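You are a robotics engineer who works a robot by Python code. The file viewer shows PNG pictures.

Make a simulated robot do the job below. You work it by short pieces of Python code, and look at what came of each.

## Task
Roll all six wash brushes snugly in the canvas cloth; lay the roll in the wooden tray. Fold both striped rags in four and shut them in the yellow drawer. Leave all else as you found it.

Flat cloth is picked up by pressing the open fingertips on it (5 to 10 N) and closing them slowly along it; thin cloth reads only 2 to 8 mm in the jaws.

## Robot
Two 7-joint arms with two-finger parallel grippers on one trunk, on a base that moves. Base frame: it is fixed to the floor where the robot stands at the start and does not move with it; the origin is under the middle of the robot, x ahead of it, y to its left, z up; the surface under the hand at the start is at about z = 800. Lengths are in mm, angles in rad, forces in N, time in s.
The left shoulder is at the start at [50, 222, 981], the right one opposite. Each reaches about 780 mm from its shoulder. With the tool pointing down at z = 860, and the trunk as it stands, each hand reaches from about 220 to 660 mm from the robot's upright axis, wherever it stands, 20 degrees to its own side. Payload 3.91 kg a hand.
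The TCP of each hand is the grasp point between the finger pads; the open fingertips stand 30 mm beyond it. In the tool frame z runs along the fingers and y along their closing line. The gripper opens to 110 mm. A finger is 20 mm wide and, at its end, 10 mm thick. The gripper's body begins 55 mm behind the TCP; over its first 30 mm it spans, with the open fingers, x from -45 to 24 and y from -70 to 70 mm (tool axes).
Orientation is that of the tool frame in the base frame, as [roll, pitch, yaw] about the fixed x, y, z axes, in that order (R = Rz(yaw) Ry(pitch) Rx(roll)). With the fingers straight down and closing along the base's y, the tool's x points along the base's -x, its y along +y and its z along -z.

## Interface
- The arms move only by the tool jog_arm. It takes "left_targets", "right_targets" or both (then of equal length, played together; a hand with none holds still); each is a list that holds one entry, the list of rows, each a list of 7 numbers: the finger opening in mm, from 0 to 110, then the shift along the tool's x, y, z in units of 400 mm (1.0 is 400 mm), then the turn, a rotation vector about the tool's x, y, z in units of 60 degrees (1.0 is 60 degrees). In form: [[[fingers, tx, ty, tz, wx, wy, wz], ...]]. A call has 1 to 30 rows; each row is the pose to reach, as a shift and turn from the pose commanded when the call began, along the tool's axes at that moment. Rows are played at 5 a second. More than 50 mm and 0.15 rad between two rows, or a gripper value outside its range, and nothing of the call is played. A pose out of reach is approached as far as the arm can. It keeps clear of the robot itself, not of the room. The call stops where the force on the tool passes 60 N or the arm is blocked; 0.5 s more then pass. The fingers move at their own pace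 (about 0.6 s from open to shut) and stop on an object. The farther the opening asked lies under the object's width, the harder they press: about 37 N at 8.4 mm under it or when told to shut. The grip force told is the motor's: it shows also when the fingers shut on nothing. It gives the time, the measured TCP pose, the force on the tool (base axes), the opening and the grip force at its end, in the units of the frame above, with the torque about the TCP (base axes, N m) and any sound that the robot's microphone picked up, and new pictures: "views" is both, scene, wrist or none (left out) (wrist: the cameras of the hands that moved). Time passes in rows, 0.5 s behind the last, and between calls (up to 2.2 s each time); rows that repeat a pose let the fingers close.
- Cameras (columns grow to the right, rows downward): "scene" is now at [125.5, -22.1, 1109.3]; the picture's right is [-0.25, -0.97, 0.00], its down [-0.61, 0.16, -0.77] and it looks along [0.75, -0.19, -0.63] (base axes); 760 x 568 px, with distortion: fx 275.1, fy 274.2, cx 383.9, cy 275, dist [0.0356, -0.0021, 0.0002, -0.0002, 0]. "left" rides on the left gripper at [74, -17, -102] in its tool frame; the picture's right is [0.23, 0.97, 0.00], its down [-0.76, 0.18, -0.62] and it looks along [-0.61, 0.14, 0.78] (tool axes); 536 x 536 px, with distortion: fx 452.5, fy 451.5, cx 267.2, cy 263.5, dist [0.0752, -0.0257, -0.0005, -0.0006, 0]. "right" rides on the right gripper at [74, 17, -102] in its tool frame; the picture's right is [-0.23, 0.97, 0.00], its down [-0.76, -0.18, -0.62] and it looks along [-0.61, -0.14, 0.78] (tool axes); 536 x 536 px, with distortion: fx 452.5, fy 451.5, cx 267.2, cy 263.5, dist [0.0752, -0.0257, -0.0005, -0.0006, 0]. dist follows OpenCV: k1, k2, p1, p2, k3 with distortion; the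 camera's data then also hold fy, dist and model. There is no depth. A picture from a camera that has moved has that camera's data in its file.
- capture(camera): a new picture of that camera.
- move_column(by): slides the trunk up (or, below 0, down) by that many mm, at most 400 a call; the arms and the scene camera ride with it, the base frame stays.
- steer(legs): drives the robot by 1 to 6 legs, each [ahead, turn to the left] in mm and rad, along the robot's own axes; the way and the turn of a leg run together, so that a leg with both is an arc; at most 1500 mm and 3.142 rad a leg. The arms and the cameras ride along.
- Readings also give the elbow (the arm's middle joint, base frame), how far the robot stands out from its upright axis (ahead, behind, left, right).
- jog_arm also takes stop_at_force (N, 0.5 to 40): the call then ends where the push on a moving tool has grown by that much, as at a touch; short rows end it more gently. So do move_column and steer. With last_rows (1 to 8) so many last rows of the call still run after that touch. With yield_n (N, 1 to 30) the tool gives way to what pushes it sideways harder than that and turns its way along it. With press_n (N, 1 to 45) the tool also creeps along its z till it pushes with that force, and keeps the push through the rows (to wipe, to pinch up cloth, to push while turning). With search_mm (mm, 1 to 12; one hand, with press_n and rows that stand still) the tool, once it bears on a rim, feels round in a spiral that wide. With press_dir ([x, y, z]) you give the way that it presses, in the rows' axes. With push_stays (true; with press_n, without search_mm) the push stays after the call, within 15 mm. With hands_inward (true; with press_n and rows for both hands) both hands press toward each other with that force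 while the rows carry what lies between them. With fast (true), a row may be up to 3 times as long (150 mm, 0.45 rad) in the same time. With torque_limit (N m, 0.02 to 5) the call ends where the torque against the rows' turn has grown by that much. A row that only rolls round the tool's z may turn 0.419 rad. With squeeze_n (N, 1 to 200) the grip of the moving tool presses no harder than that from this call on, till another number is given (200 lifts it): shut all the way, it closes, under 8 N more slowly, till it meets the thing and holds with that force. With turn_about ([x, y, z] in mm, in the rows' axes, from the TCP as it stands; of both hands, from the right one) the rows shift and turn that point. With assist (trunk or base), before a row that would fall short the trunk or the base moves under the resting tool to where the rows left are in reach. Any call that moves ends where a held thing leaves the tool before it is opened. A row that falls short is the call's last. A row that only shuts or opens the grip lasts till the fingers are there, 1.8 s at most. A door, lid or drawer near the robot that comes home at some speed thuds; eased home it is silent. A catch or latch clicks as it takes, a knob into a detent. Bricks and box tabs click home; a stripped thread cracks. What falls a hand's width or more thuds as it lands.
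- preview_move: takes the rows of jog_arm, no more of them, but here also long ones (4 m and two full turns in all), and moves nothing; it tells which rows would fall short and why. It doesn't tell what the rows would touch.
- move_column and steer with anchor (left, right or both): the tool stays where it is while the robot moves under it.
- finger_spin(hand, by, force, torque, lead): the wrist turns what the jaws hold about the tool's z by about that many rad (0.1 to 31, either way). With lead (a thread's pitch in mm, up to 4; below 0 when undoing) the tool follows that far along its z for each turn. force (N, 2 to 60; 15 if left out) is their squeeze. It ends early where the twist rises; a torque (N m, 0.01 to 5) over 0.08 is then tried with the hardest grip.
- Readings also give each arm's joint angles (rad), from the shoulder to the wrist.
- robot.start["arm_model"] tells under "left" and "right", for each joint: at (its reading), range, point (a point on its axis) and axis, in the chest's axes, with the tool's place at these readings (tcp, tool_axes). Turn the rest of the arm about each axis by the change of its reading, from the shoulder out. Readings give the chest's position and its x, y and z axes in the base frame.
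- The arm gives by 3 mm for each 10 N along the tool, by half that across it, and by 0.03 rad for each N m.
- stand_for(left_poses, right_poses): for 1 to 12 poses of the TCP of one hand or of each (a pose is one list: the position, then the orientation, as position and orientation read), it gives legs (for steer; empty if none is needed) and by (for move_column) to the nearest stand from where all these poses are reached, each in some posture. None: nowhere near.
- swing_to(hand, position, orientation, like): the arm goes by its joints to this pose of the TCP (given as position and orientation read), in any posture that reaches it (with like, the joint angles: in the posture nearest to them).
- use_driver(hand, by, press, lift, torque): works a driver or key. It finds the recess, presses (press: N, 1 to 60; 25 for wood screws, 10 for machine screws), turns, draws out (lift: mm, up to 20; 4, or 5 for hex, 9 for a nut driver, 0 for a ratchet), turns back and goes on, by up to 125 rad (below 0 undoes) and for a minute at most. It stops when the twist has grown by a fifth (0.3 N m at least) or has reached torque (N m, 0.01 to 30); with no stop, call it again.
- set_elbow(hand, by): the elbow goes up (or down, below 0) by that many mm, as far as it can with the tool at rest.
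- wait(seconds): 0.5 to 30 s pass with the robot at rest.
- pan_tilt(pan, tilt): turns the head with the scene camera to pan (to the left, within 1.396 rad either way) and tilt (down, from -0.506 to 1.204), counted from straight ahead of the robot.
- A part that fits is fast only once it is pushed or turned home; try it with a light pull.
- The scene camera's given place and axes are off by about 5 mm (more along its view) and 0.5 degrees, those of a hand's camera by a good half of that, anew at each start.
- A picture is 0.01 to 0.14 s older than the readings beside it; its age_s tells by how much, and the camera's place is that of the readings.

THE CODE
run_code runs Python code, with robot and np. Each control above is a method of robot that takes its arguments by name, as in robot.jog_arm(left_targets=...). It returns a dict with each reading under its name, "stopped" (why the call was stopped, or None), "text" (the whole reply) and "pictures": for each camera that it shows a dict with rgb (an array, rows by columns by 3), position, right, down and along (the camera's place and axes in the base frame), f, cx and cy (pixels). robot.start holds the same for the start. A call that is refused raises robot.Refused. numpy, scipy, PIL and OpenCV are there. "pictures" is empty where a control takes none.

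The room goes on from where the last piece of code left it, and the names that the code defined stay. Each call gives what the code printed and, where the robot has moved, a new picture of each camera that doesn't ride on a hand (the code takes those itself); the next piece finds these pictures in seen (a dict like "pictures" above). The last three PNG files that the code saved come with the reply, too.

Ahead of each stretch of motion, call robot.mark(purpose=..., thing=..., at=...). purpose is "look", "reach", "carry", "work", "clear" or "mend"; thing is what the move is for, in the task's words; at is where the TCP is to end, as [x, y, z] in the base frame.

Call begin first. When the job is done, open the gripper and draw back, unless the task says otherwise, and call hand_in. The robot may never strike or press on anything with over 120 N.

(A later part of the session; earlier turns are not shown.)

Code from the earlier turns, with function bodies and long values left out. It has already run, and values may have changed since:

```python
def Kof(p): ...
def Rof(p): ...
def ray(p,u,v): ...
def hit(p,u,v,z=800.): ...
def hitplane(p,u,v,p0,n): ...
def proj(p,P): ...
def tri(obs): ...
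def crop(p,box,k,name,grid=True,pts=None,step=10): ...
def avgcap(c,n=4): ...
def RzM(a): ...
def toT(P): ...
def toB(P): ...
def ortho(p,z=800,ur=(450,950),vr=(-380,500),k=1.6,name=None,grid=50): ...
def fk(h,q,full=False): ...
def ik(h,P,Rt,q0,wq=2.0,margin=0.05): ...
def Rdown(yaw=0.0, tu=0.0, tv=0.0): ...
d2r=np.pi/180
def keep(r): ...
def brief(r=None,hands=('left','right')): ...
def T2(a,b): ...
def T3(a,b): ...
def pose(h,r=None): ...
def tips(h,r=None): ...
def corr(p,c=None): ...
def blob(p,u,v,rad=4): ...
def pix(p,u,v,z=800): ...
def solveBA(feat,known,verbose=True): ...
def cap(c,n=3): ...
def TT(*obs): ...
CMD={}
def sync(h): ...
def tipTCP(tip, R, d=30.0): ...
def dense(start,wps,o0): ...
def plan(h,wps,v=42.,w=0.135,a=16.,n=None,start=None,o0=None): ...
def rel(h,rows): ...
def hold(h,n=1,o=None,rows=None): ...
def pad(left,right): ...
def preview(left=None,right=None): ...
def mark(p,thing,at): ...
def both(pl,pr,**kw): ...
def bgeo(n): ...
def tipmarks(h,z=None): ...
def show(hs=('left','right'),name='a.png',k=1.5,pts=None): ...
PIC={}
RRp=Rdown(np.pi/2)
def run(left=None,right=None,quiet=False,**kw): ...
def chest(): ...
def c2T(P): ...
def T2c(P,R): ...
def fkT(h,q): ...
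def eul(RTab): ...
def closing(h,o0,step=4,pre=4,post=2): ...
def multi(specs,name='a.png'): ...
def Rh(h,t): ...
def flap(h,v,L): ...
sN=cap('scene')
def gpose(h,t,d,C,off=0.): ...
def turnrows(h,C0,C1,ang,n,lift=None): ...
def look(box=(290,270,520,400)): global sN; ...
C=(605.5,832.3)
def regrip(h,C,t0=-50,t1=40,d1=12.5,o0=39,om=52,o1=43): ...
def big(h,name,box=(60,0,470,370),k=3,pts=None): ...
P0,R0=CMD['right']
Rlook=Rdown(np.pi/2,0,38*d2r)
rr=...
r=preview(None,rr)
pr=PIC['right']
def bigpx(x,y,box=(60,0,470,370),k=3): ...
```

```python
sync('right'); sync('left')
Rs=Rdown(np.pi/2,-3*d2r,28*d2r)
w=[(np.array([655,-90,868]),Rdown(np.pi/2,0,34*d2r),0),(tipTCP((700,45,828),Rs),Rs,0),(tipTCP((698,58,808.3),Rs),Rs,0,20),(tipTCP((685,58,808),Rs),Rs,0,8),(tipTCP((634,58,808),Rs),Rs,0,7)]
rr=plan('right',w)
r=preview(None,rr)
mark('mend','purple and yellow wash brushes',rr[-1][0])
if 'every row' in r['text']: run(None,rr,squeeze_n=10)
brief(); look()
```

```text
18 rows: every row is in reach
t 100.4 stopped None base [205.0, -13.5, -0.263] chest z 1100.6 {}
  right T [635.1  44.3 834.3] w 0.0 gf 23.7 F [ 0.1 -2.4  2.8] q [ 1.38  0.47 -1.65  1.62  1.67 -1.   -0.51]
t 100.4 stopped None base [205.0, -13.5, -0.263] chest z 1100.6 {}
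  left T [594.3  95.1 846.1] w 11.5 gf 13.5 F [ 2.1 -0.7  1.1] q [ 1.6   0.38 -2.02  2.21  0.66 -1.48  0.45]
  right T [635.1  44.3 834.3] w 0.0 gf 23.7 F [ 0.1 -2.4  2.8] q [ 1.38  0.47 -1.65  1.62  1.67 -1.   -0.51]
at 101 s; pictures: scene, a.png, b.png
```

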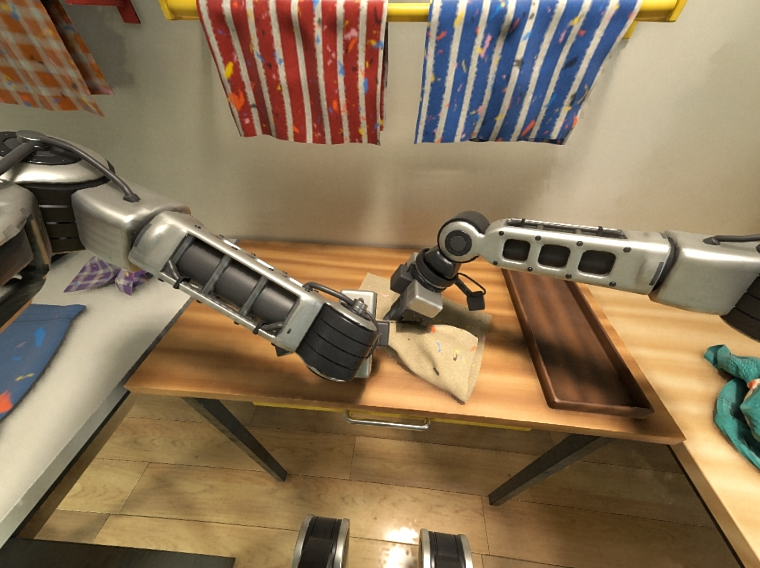

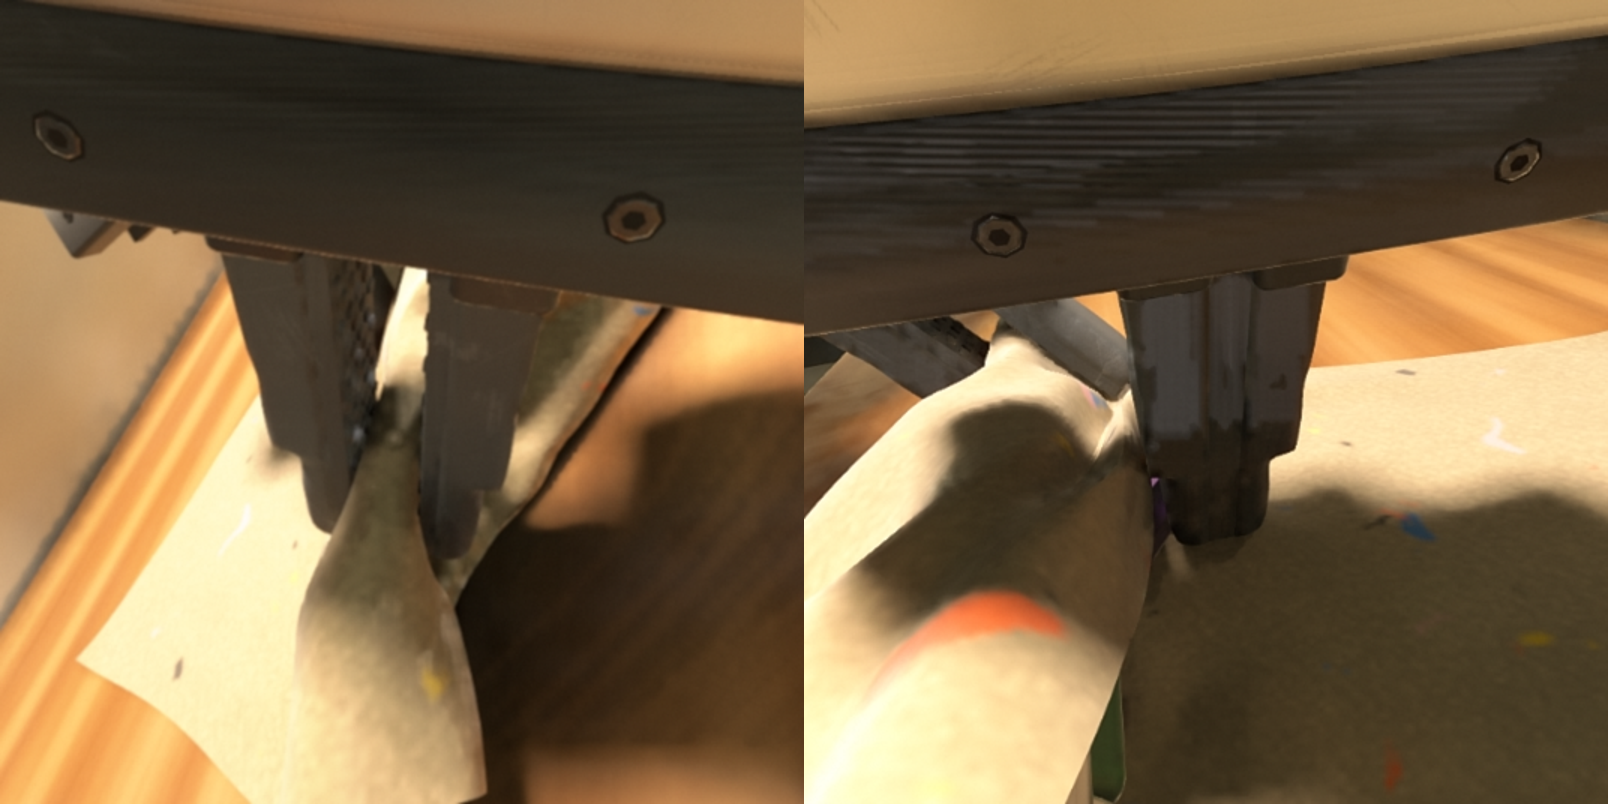

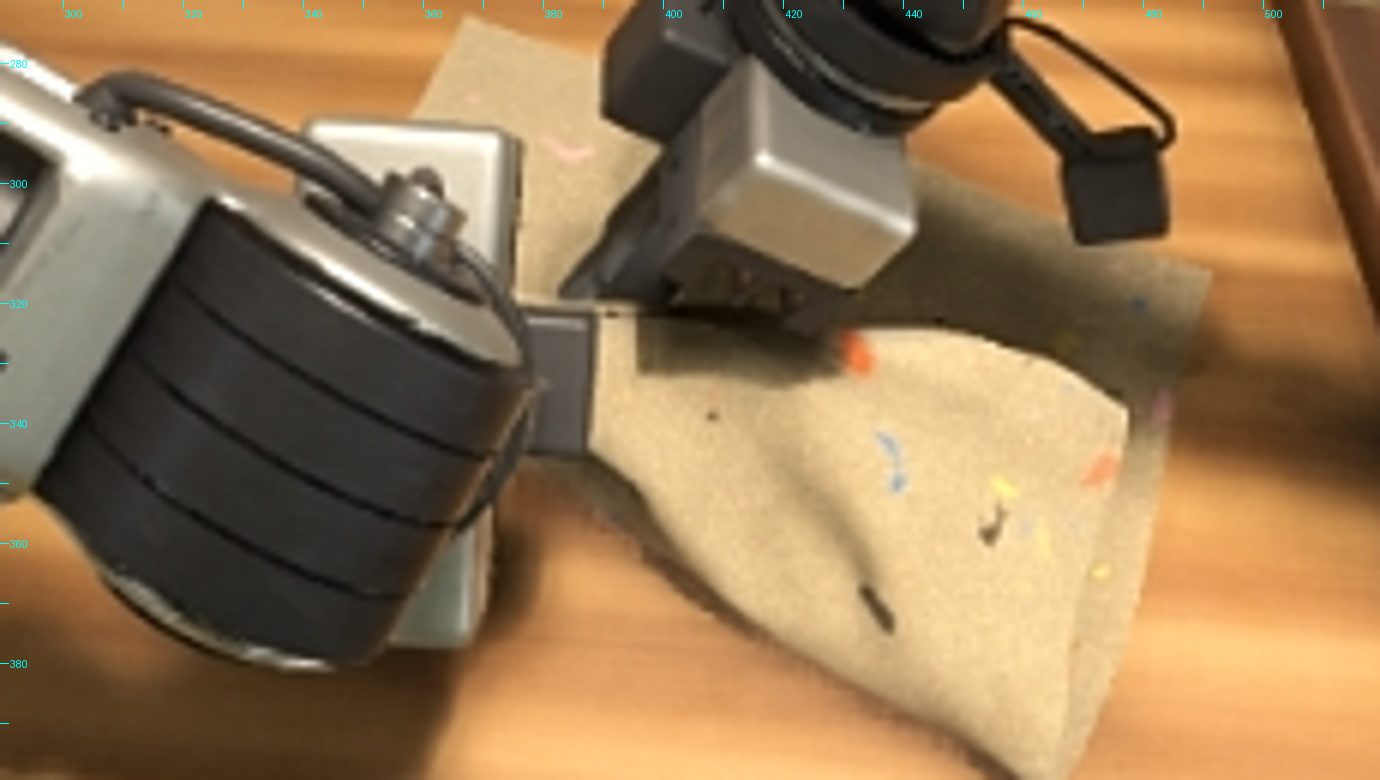

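```python
for n,uv in dict(farL=(367,271.8),farR=(491,314.5),mid=(445,298),foldR=(464,402),fold2=(420,377),flapR=(477,338)).items(): print(n,toT(hit(sN,*uv,801)).round(1))
ortho(sN,802,(480,820),(-170,190),3.6,'a.png',grid=20); big('right','b.png',box=(0,0,536,370),k=3)
```

```text
farL [776.6 115.2 801. ]
farR [ 677.5 -139.4  801. ]
mid [712.4 -54.4 801. ]
foldR [505.3 -66.6 801. ]
fold2 [538.   -1.8 801. ]
flapR [ 620.8 -104.   801. ]
at 101 s; pictures: a.png, b.png
```

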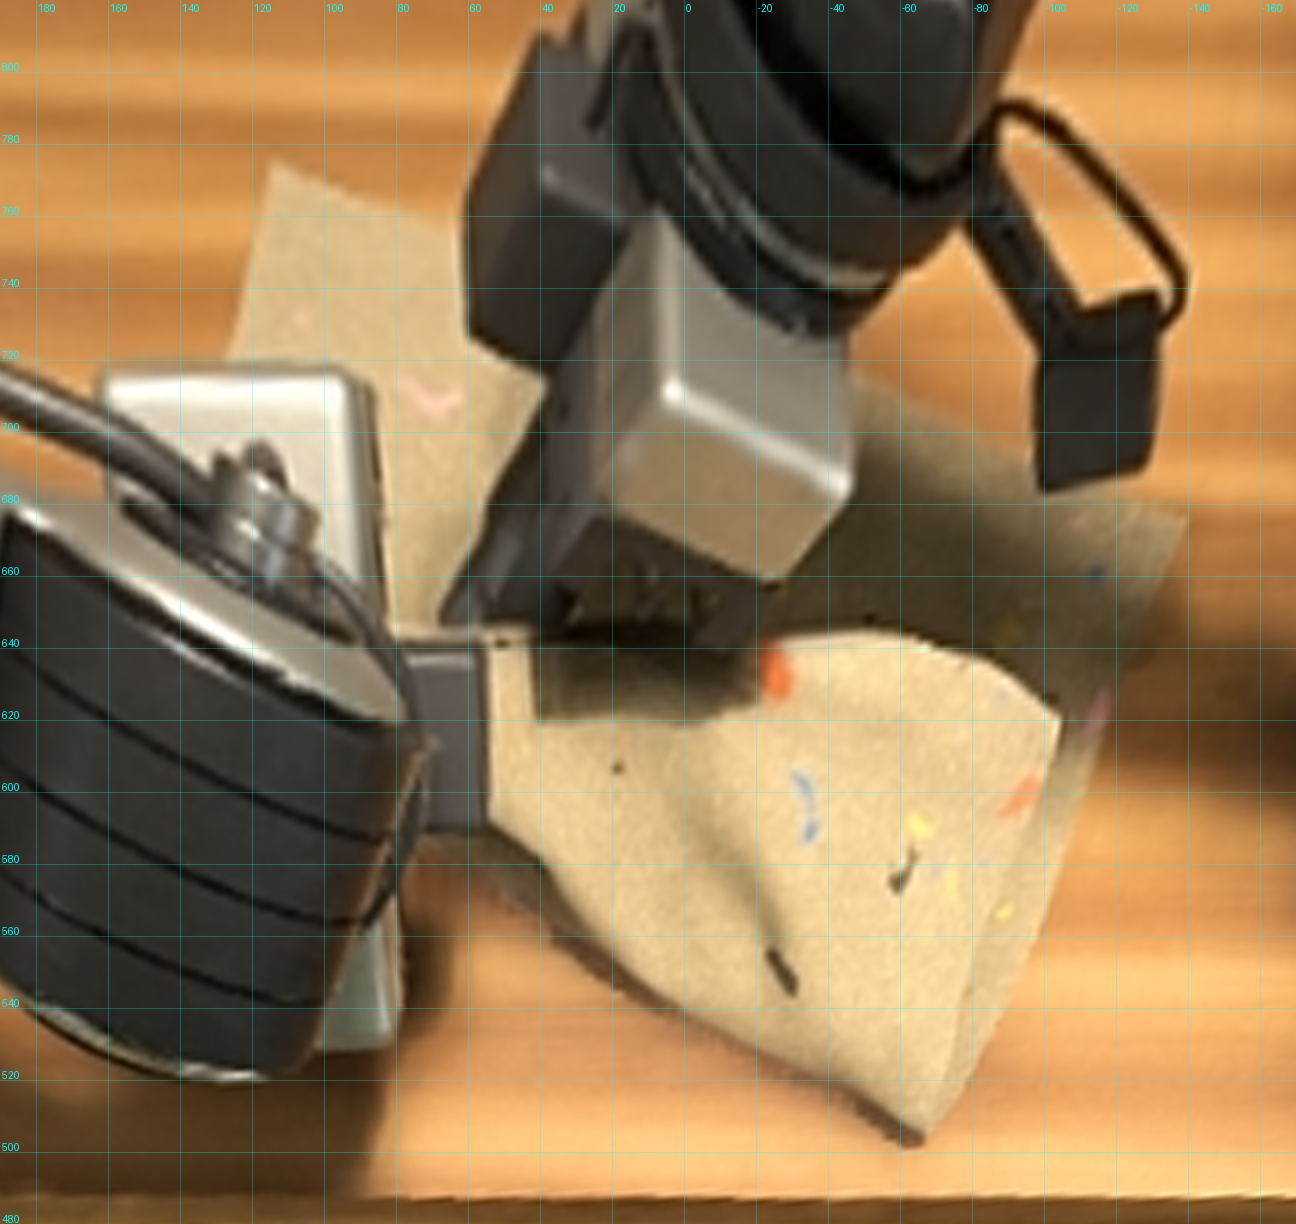

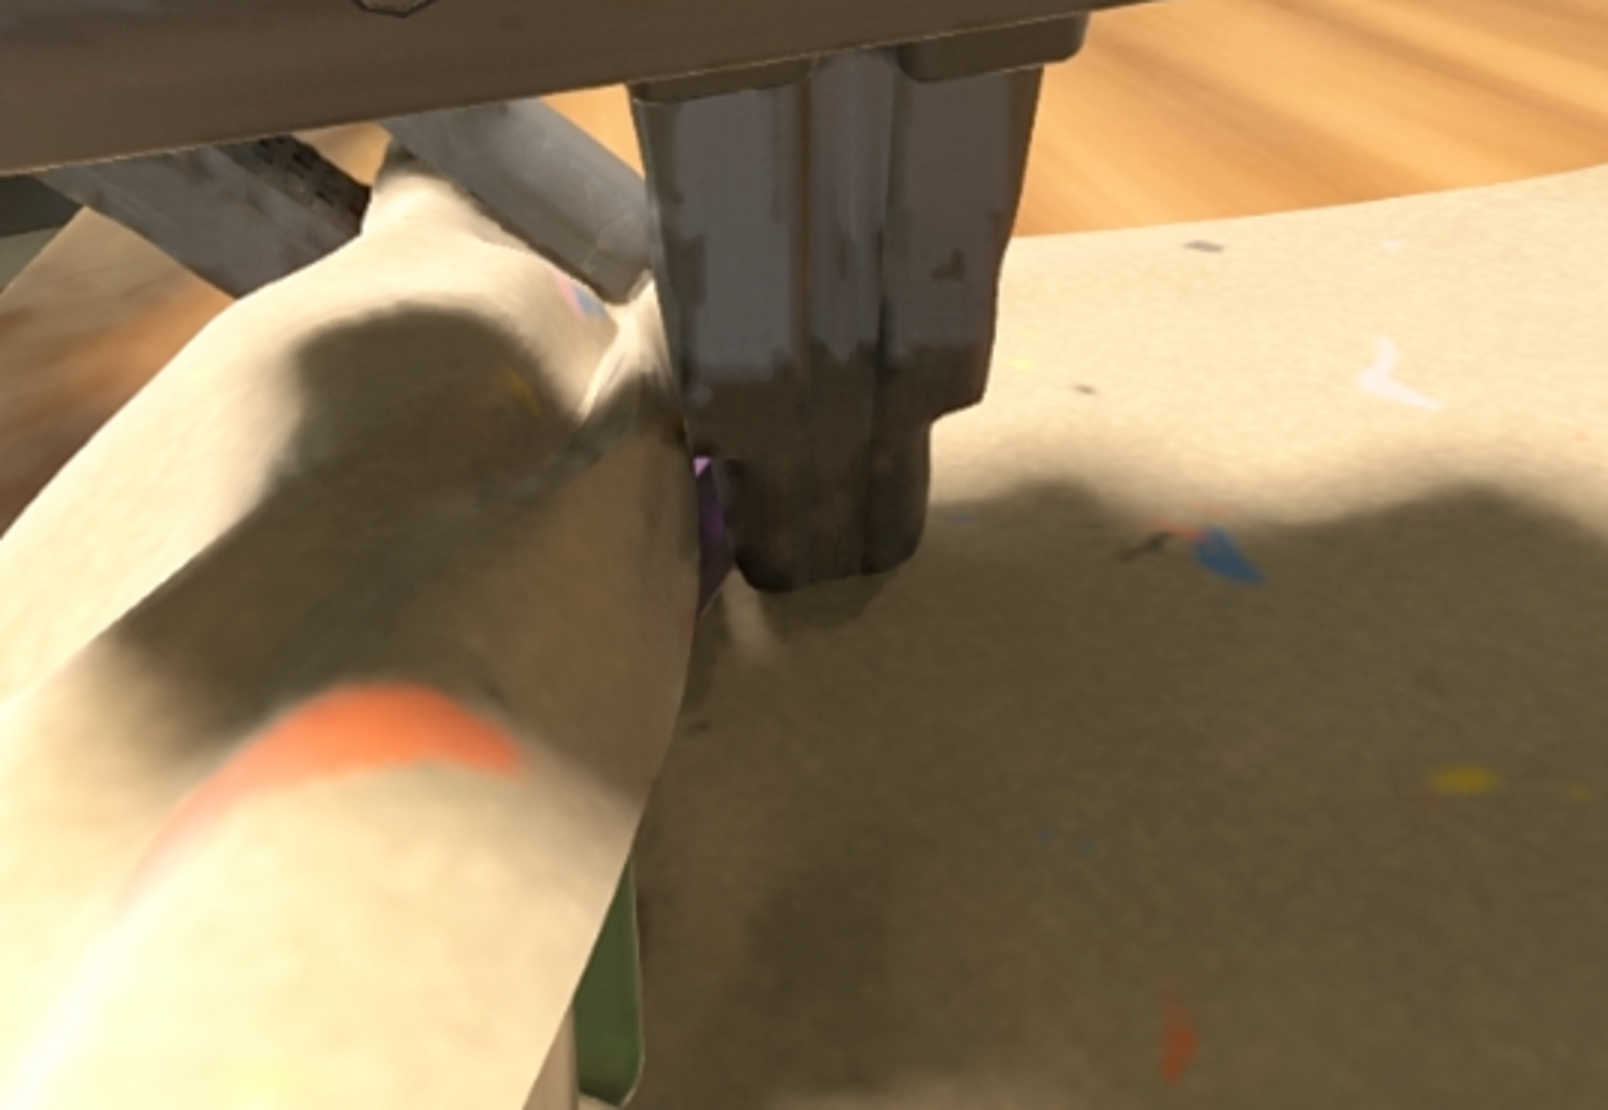

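```python
sync('right')
w=[(tipTCP((648,52,835),Rs),Rs,0),(np.array([640,-30,888]),Rdown(np.pi/2,0,14*d2r),50),(np.array([603,-100,884]),RRp,50)]
rr=plan('right',w)
r=preview(None,rr)
mark('mend','canvas cloth',rr[-1][0])
if 'every row' in r['text']: run(None,rr)
look(); big('right','c.png',box=(0,0,536,370),k=3)
```

```text
8 rows: every row is in reach
t 102.9 stopped None base [205.0, -13.6, -0.263] chest z 1098.7 {}
  right T [ 603.2 -100.4  883.3] w 50.2 gf 0.1 F [-0.3 -0.1 -0.4] q [ 1.67  0.7  -1.78  1.94  1.59 -1.41 -0.35]
at 103 s; pictures: scene, a.png, b.png, c.png
```

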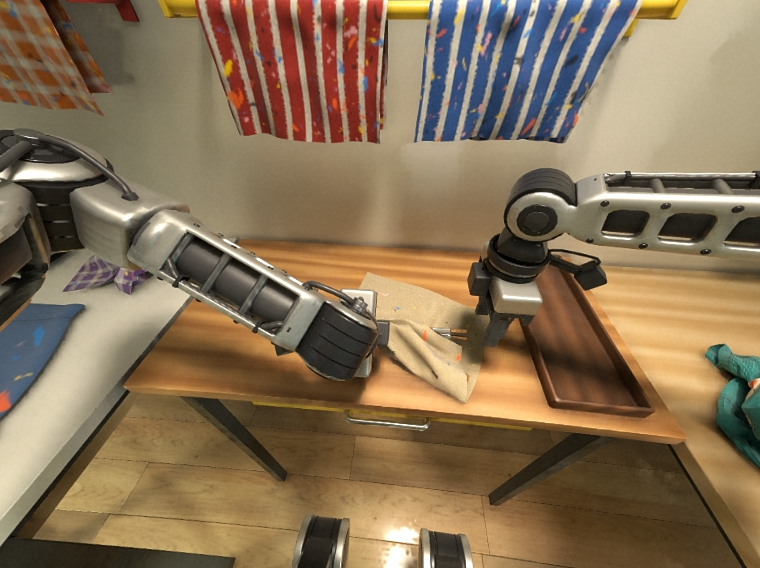

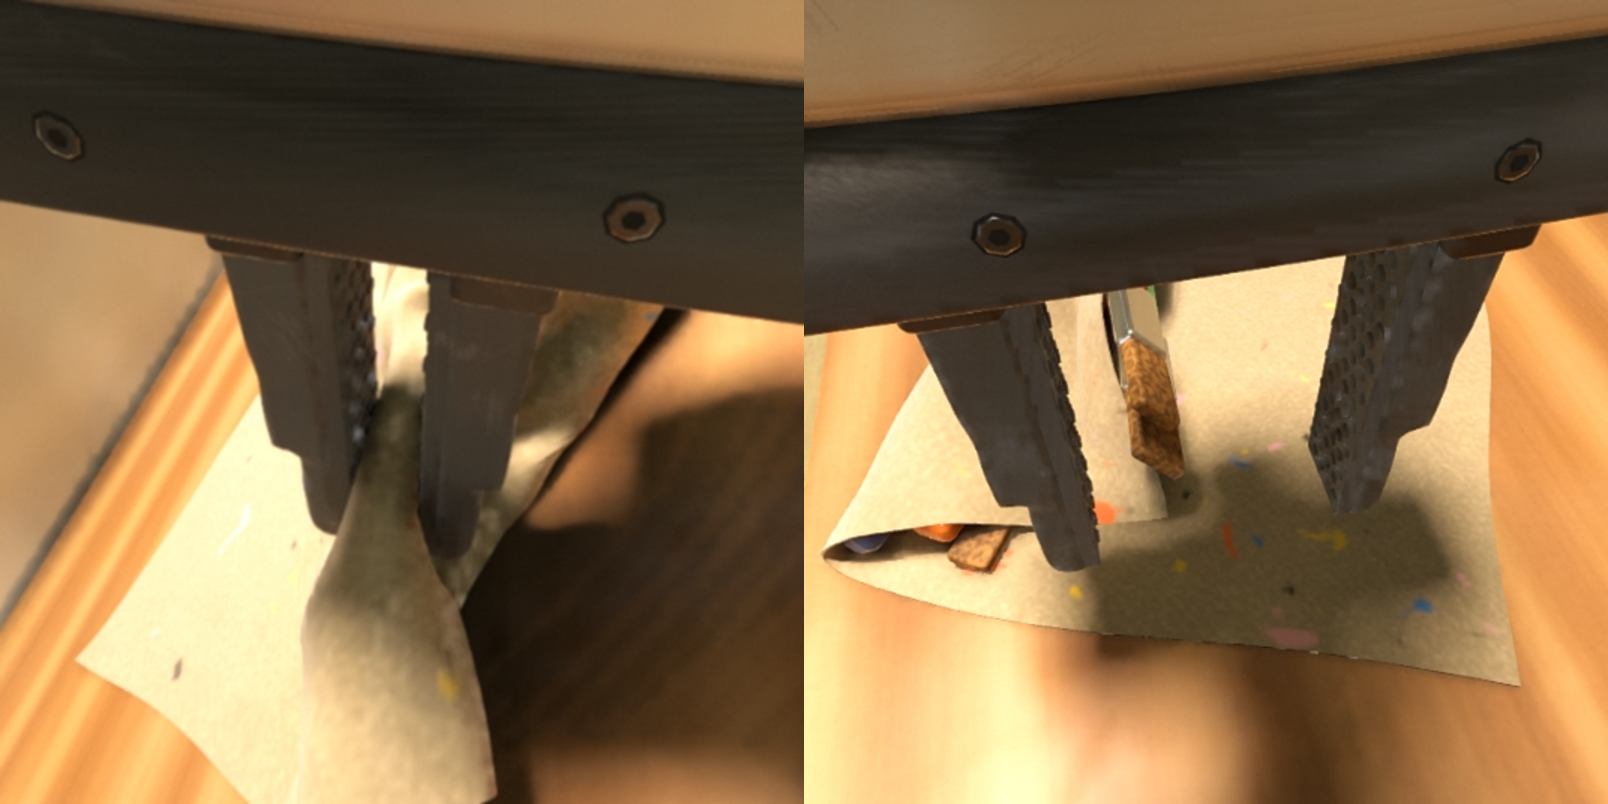

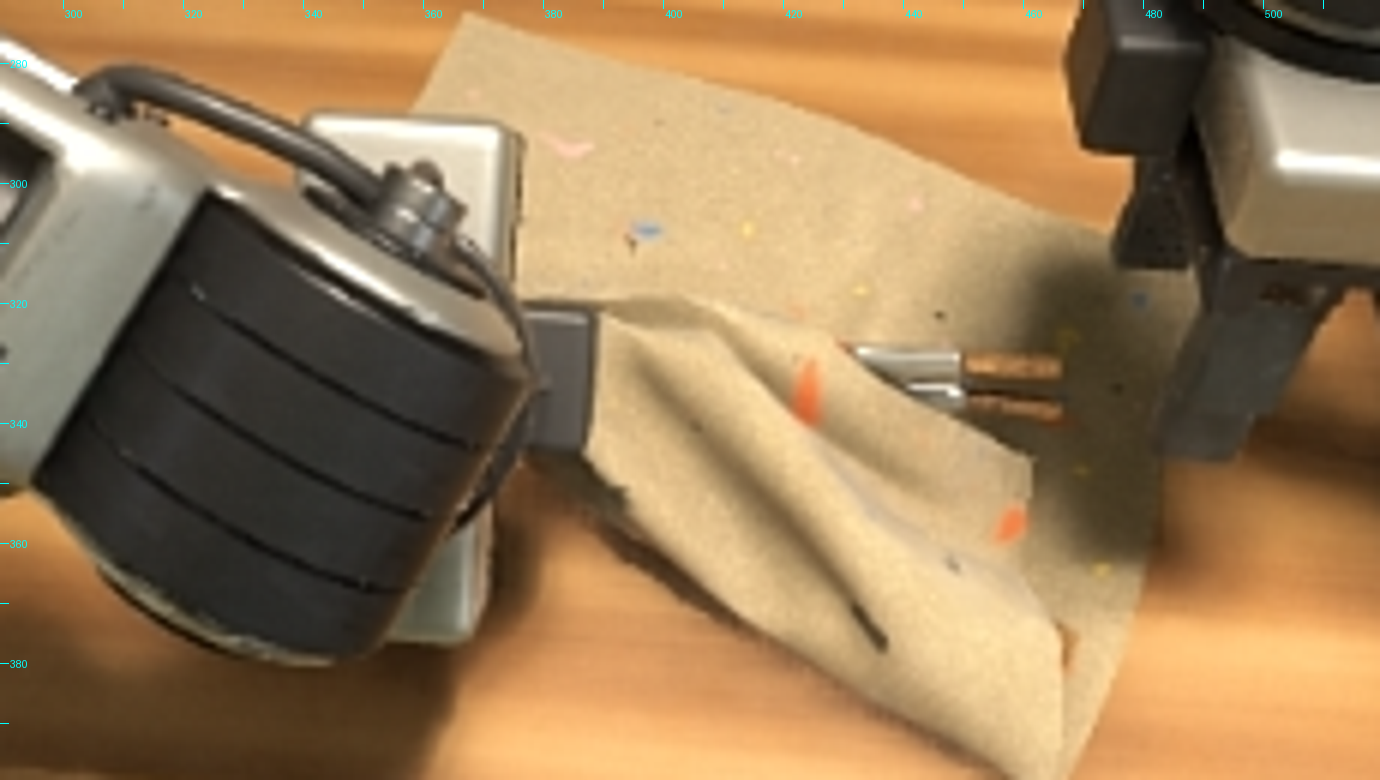

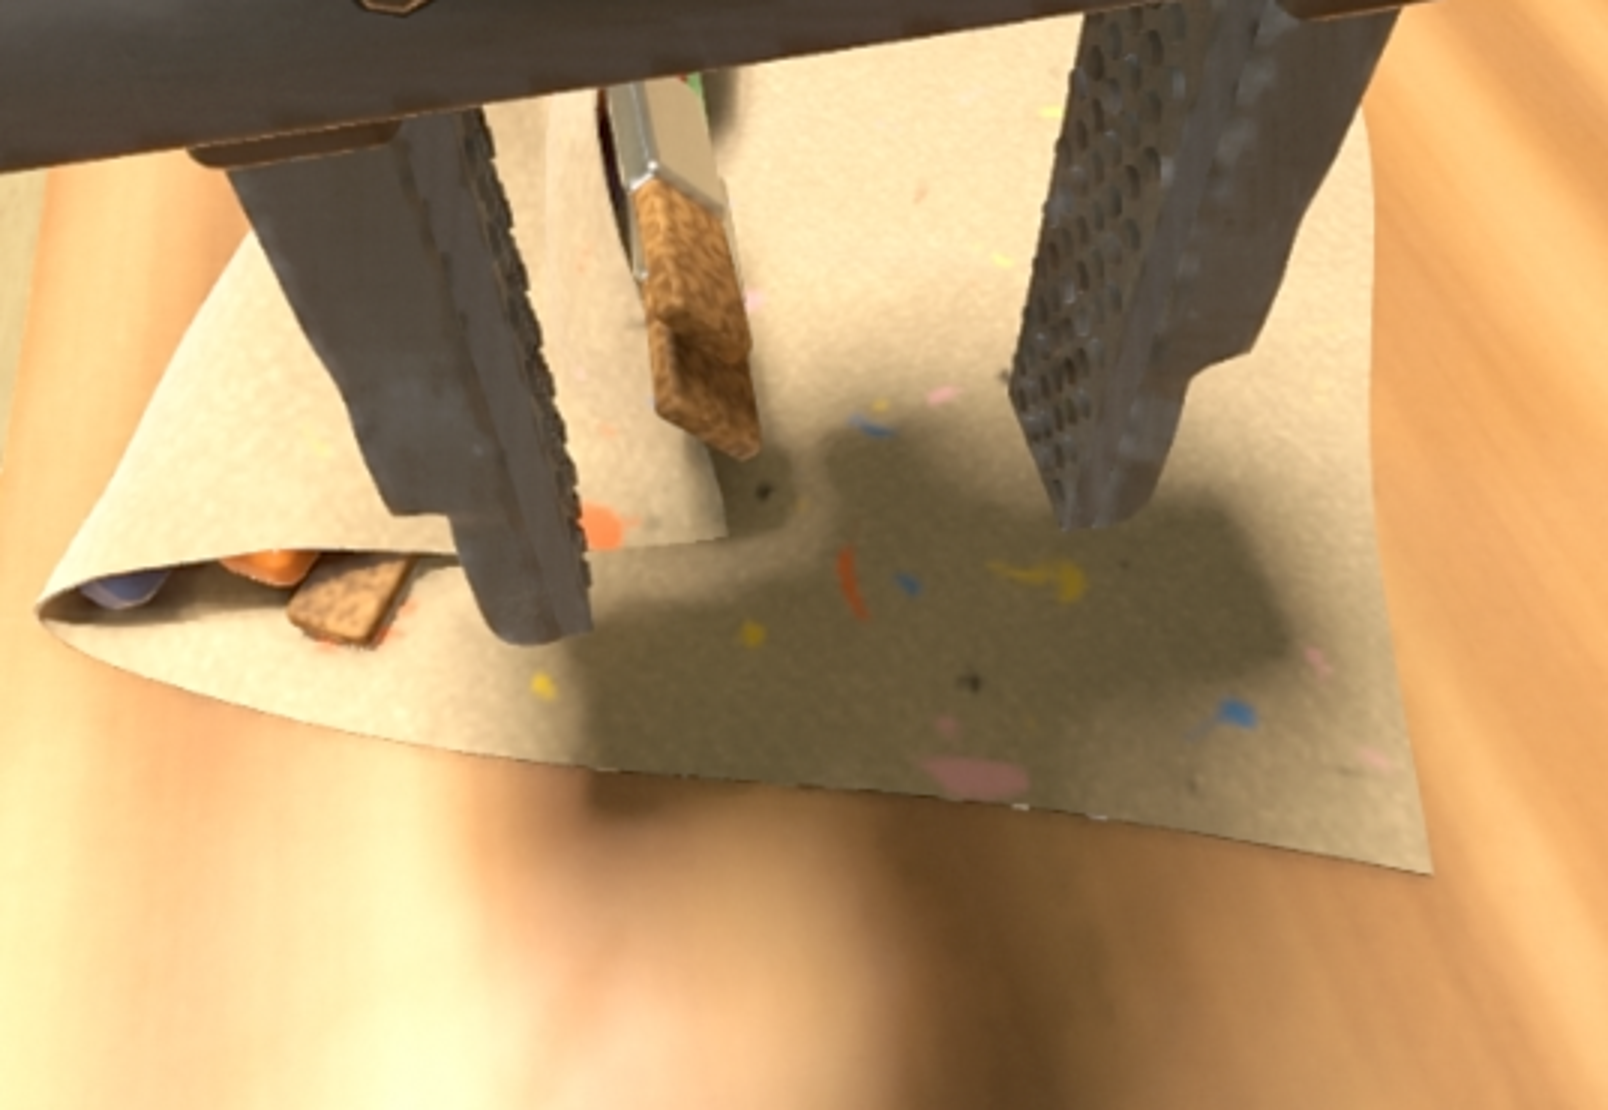

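```python
pr=PIC['right']; B=(0,0,536,370)
def sp(x,y,box=(290,270,520,400),k=6): return (box[0]+(x+.5)/k-.5,box[1]+(y+.5)/k-.5)
crop(sN,(410,310,490,400),14,'a.png')
for n,a,b in [('red tip',(1060,362),(700,345)),('red ferrule end',(962,362),(660,178)),('green tip',(1060,412),(705,432)),('flap corner',(1032,462),(725,538)),('orange spot',(1010,523),(598,527)),('purple tip',(1072,650),(332,630))]:
    print(n,TT((sN,*sp(*a)),(pr,*bigpx(*b,box=B))))
big('right','b.png',box=(230,190,400,360),k=7)
```

```text
red tip (array([596.1, -72.2, 851.4]), array([1.6, 1.6]))
red ferrule end (array([594.6, -45.2, 852.7]), array([0.1, 0.1]))
green tip (array([594.3, -74.6, 833.9]), array([0.2, 0.2]))
flap corner (array([596.4, -73.5, 804. ]), array([0.6, 0.6]))
orange spot (array([578. , -65.7, 801.3]), array([0.5, 0.5]))
purple tip (array([539.7, -76.4, 806.1]), array([0.4, 0.4]))
at 103 s; pictures: a.png, b.png
```

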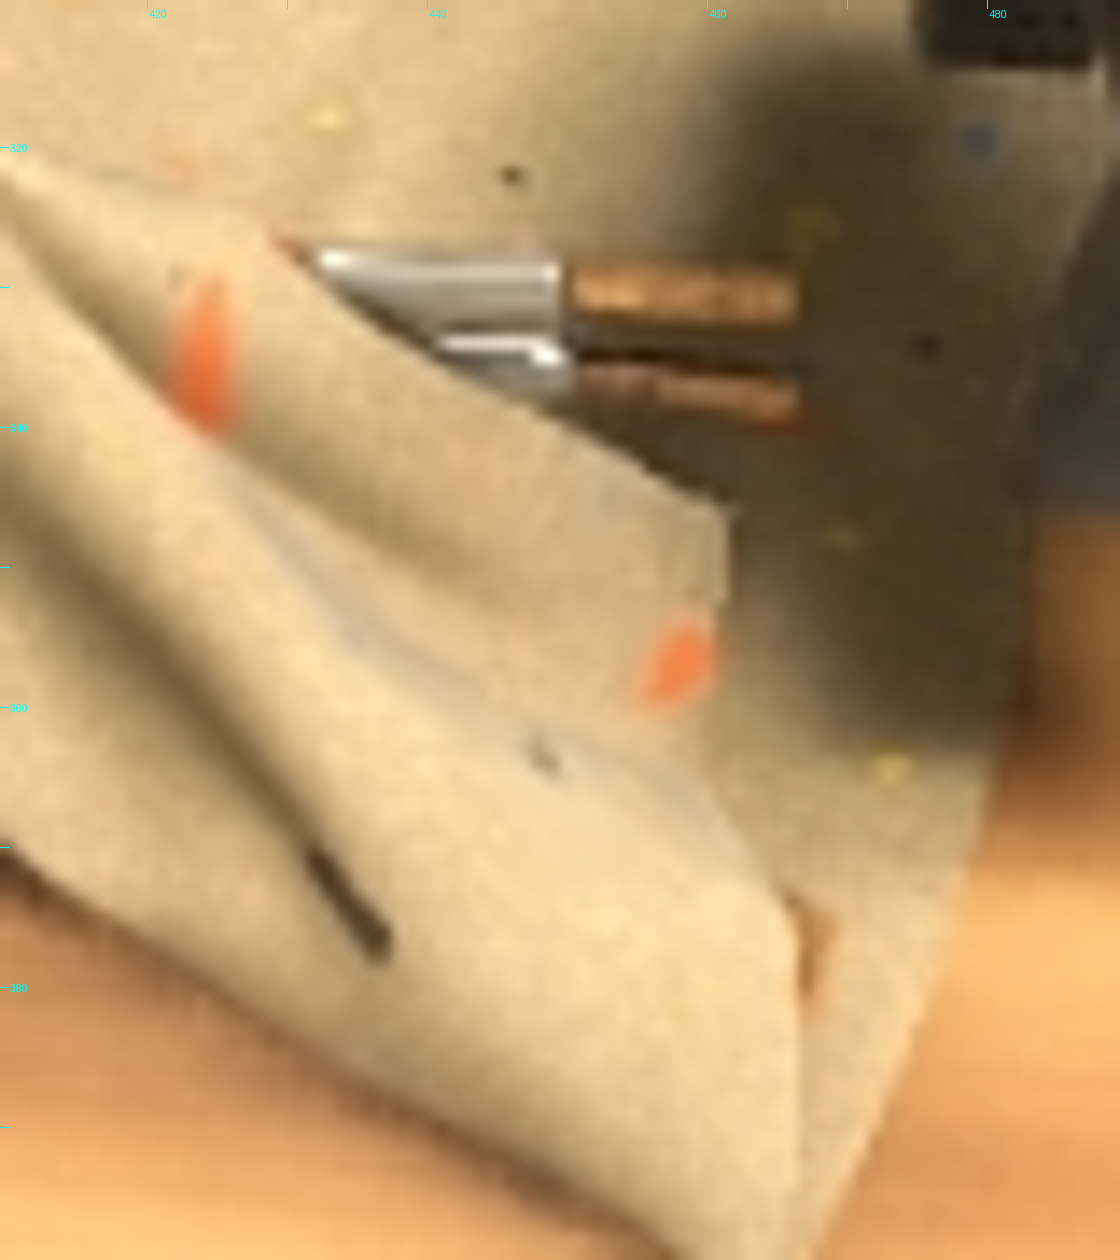

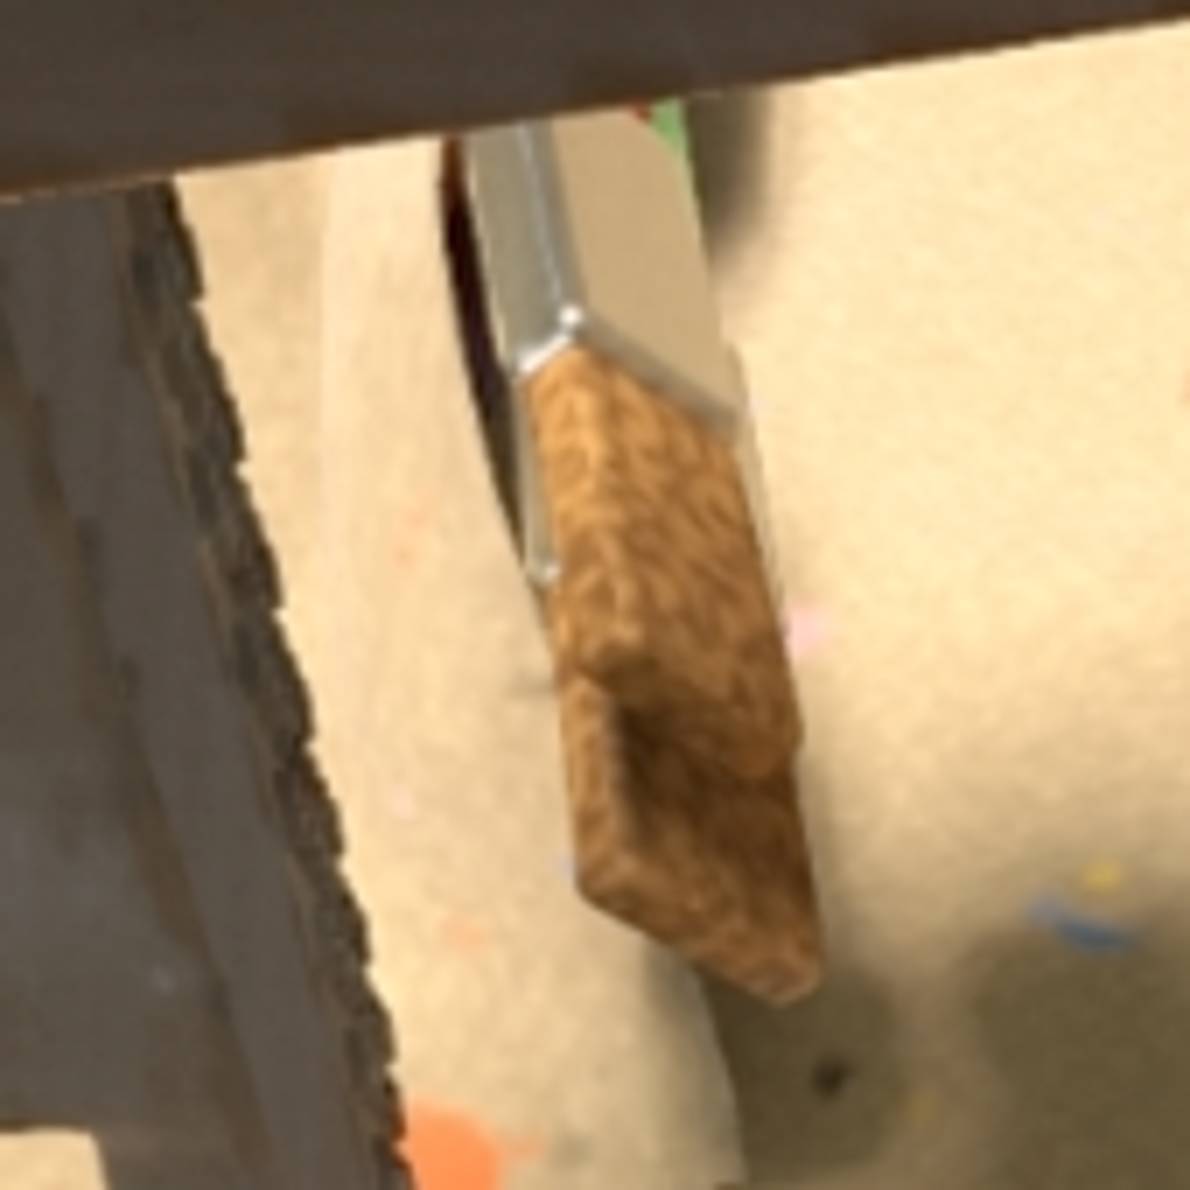

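```python
sync('right')
Ry=Rdown((90-33)*d2r)
rr=plan('right',[(np.array([568,-88,892]),Rdown((90-18)*d2r),38),(np.array([545,-48,888]),Ry,38)])
r=preview(None,rr)
mark('mend','canvas cloth',rr[-1][0])
if 'every row' in r['text']: run(None,rr)
prOld=PIC['right']
look((330,300,520,420)); big('right','c.png',box=(0,0,536,370),k=3)
```

```text
7 rows: every row is in reach
t 104.6 stopped None base [205.0, -13.5, -0.263] chest z 1098.7 {}
  right T [545.2 -48.7 888.2] w 38.4 gf 0.1 F [-0.4 -0.8 -0.2] q [ 1.67  0.59 -1.75  2.09  1.58 -1.42  0.49]
at 105 s; pictures: scene, a.png, b.png, c.png
```

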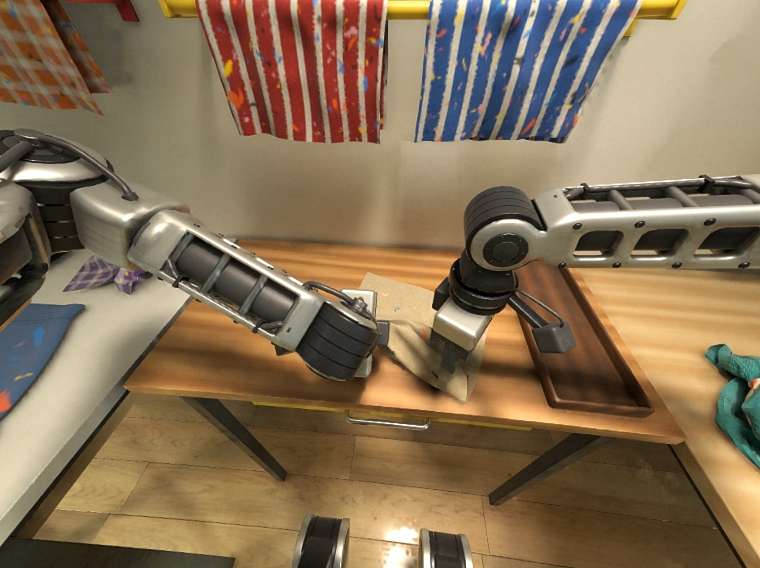

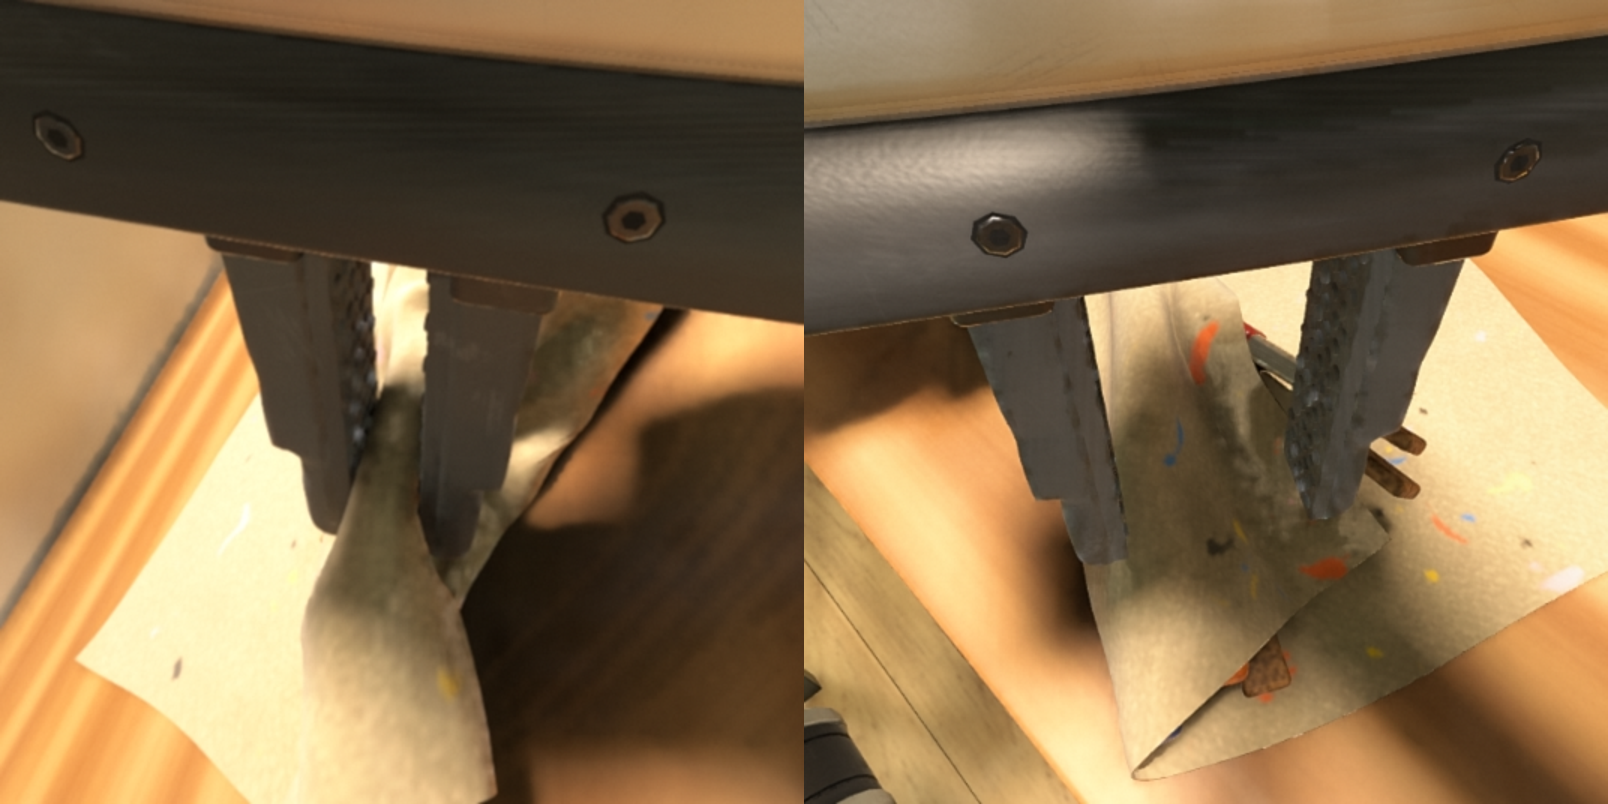

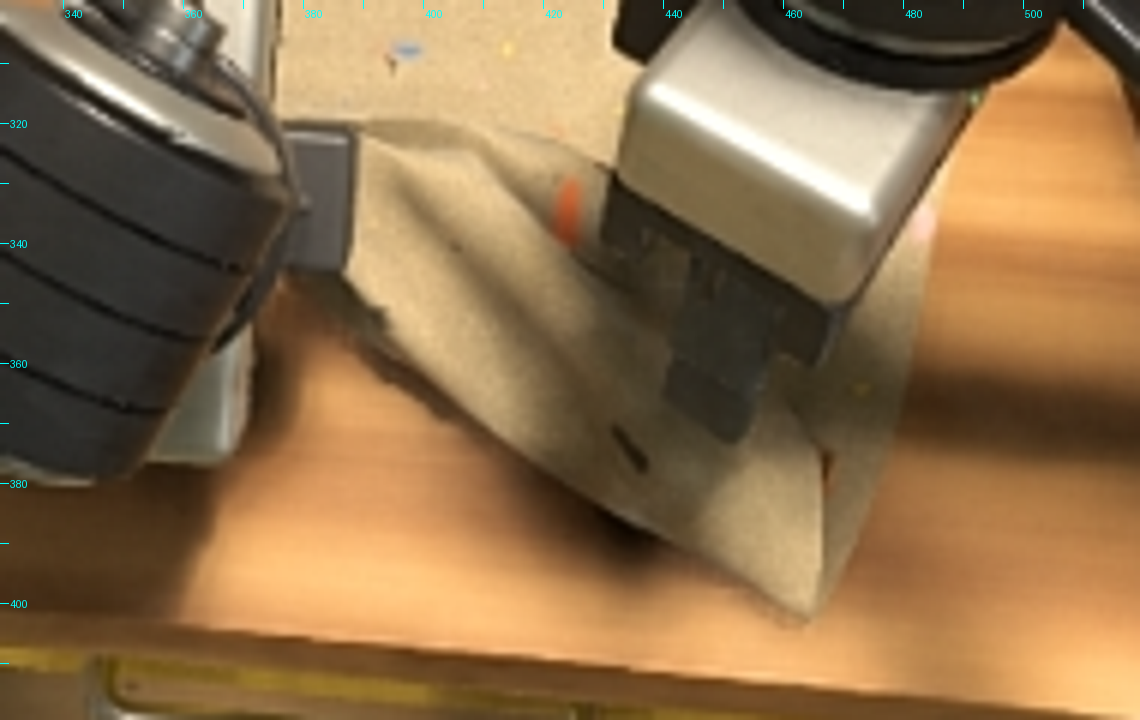

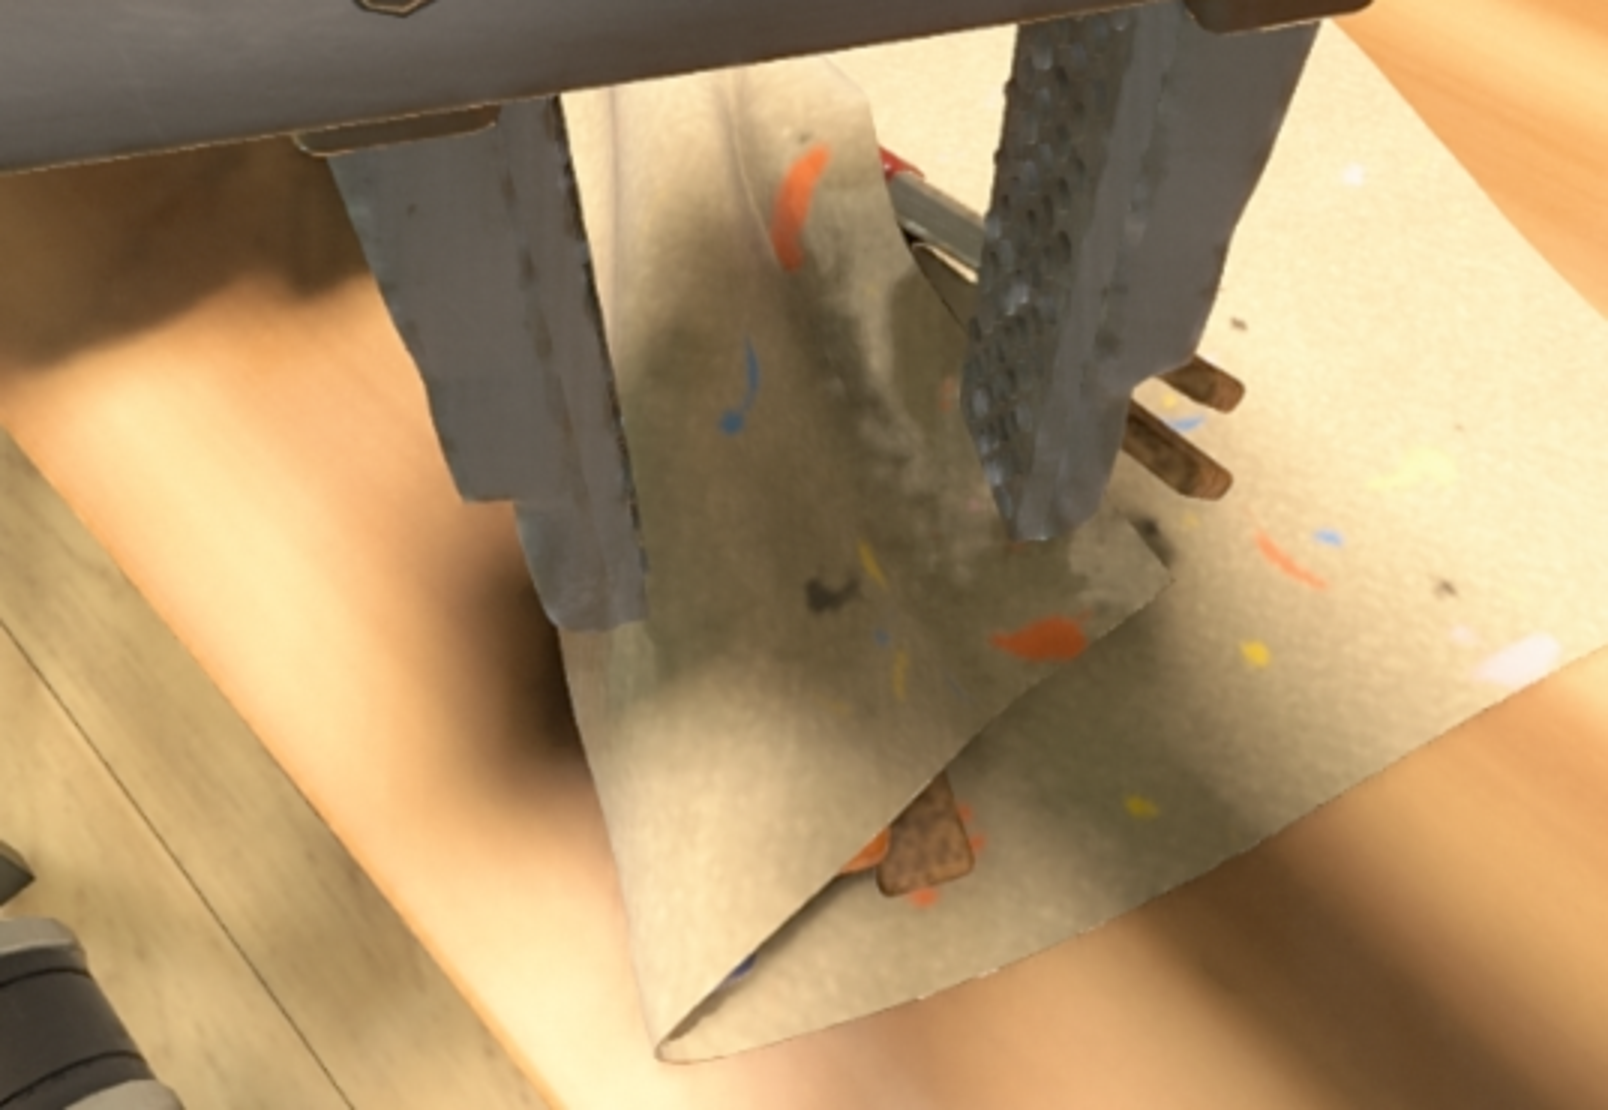

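```python
pr=PIC['right']
for n,a,b in [('dark',(448.2,363.6),(828,595)),('blue',(435,355.5),(733,422)),('streak top',(424.7,329.5),(820,150)),('streak bot',(424.3,340.5),(790,268)),('orange',(458,357),(1048,640)),('corner',(461.5,346.5),(1168,578)),('foldend',(464.5,402),(660,1052))]:
    print(n,TT((sN,*a),(pr,*bigpx(*b,box=B))))
# side edge of the flap: match by epipolar geometry between the two right-hand pictures
e1=np.array([(40,600),(70,580),(130,566),(220,554),(330,550),(450,552),(640,545),(725,538)],float)
e2=np.array([(660,1045),(720,990),(780,928),(845,872),(900,815),(945,768),(1000,715),(1090,640),(1168,578)],float)
t=np.linspace(0,len(e1)-1,200); E1=np.stack([np.interp(t,np.arange(len(e1)),e1[:,i]) for i in(0,1)],1)
for b in e2:
    best=min((TT((prOld,*bigpx(*a,box=B)),(pr,*bigpx(*b,box=B)))+(a,) for a in E1),key=lambda x:x[1][0]); print(b,best)
```

```text
dark (array([552.4, -44.1, 821.2]), array([0.5, 0.5]))
blue (array([556.6, -21.9, 835.3]), array([0.2, 0.2]))
streak top (array([591.6,  -5. , 851.6]), array([0.7, 0.7]))
streak bot (array([583.7,  -6.2, 832.6]), array([0.5, 0.5]))
orange (array([577.5, -65.7, 801.2]), array([0.5, 0.5]))
corner (array([596.4, -73. , 804.4]), array([0.4, 0.4]))
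foldend (array([501.1, -65.6, 807.7]), array([0.7, 0.7]))
[ 660. 1045.] (array([501.4, -65.3, 809.8]), array([0.8, 0.8]), array([ 40., 600.]))
[720. 990.] (array([508.7, -68.6, 818.6]), array([0., 0.]), array([ 64.27135678, 583.81909548]))
[780. 928.] (array([517.7, -69.3, 820.9]), array([0., 0.]), array([130.45226131, 565.93969849]))
[845. 872.] (array([527.2, -70.7, 822. ]), array([0., 0.]), array([203.26633166, 556.23115578]))
[900. 815.] (array([537.8, -70.2, 817.9]), array([0., 0.]), array([296.28140704, 551.22613065]))
[945. 768.] (array([548.3, -69.3, 811.7]), array([0., 0.]), array([386.08040201, 550.93467337]))
[1000.  715.] (array([560.9, -69.1, 806.4]), array([0.1, 0.1]), array([482.46231156, 550.8040201 ]))
[1090.  640.] (array([580.9, -70.5, 801.9]), array([0.1, 0.1]), array([622.81407035, 545.63316583]))
[1168.  578.] (array([596.3, -73.2, 803.4]), array([0.4, 0.4]), array([725., 538.]))
at 105 s; pictures: none, as the robot has not moved
```

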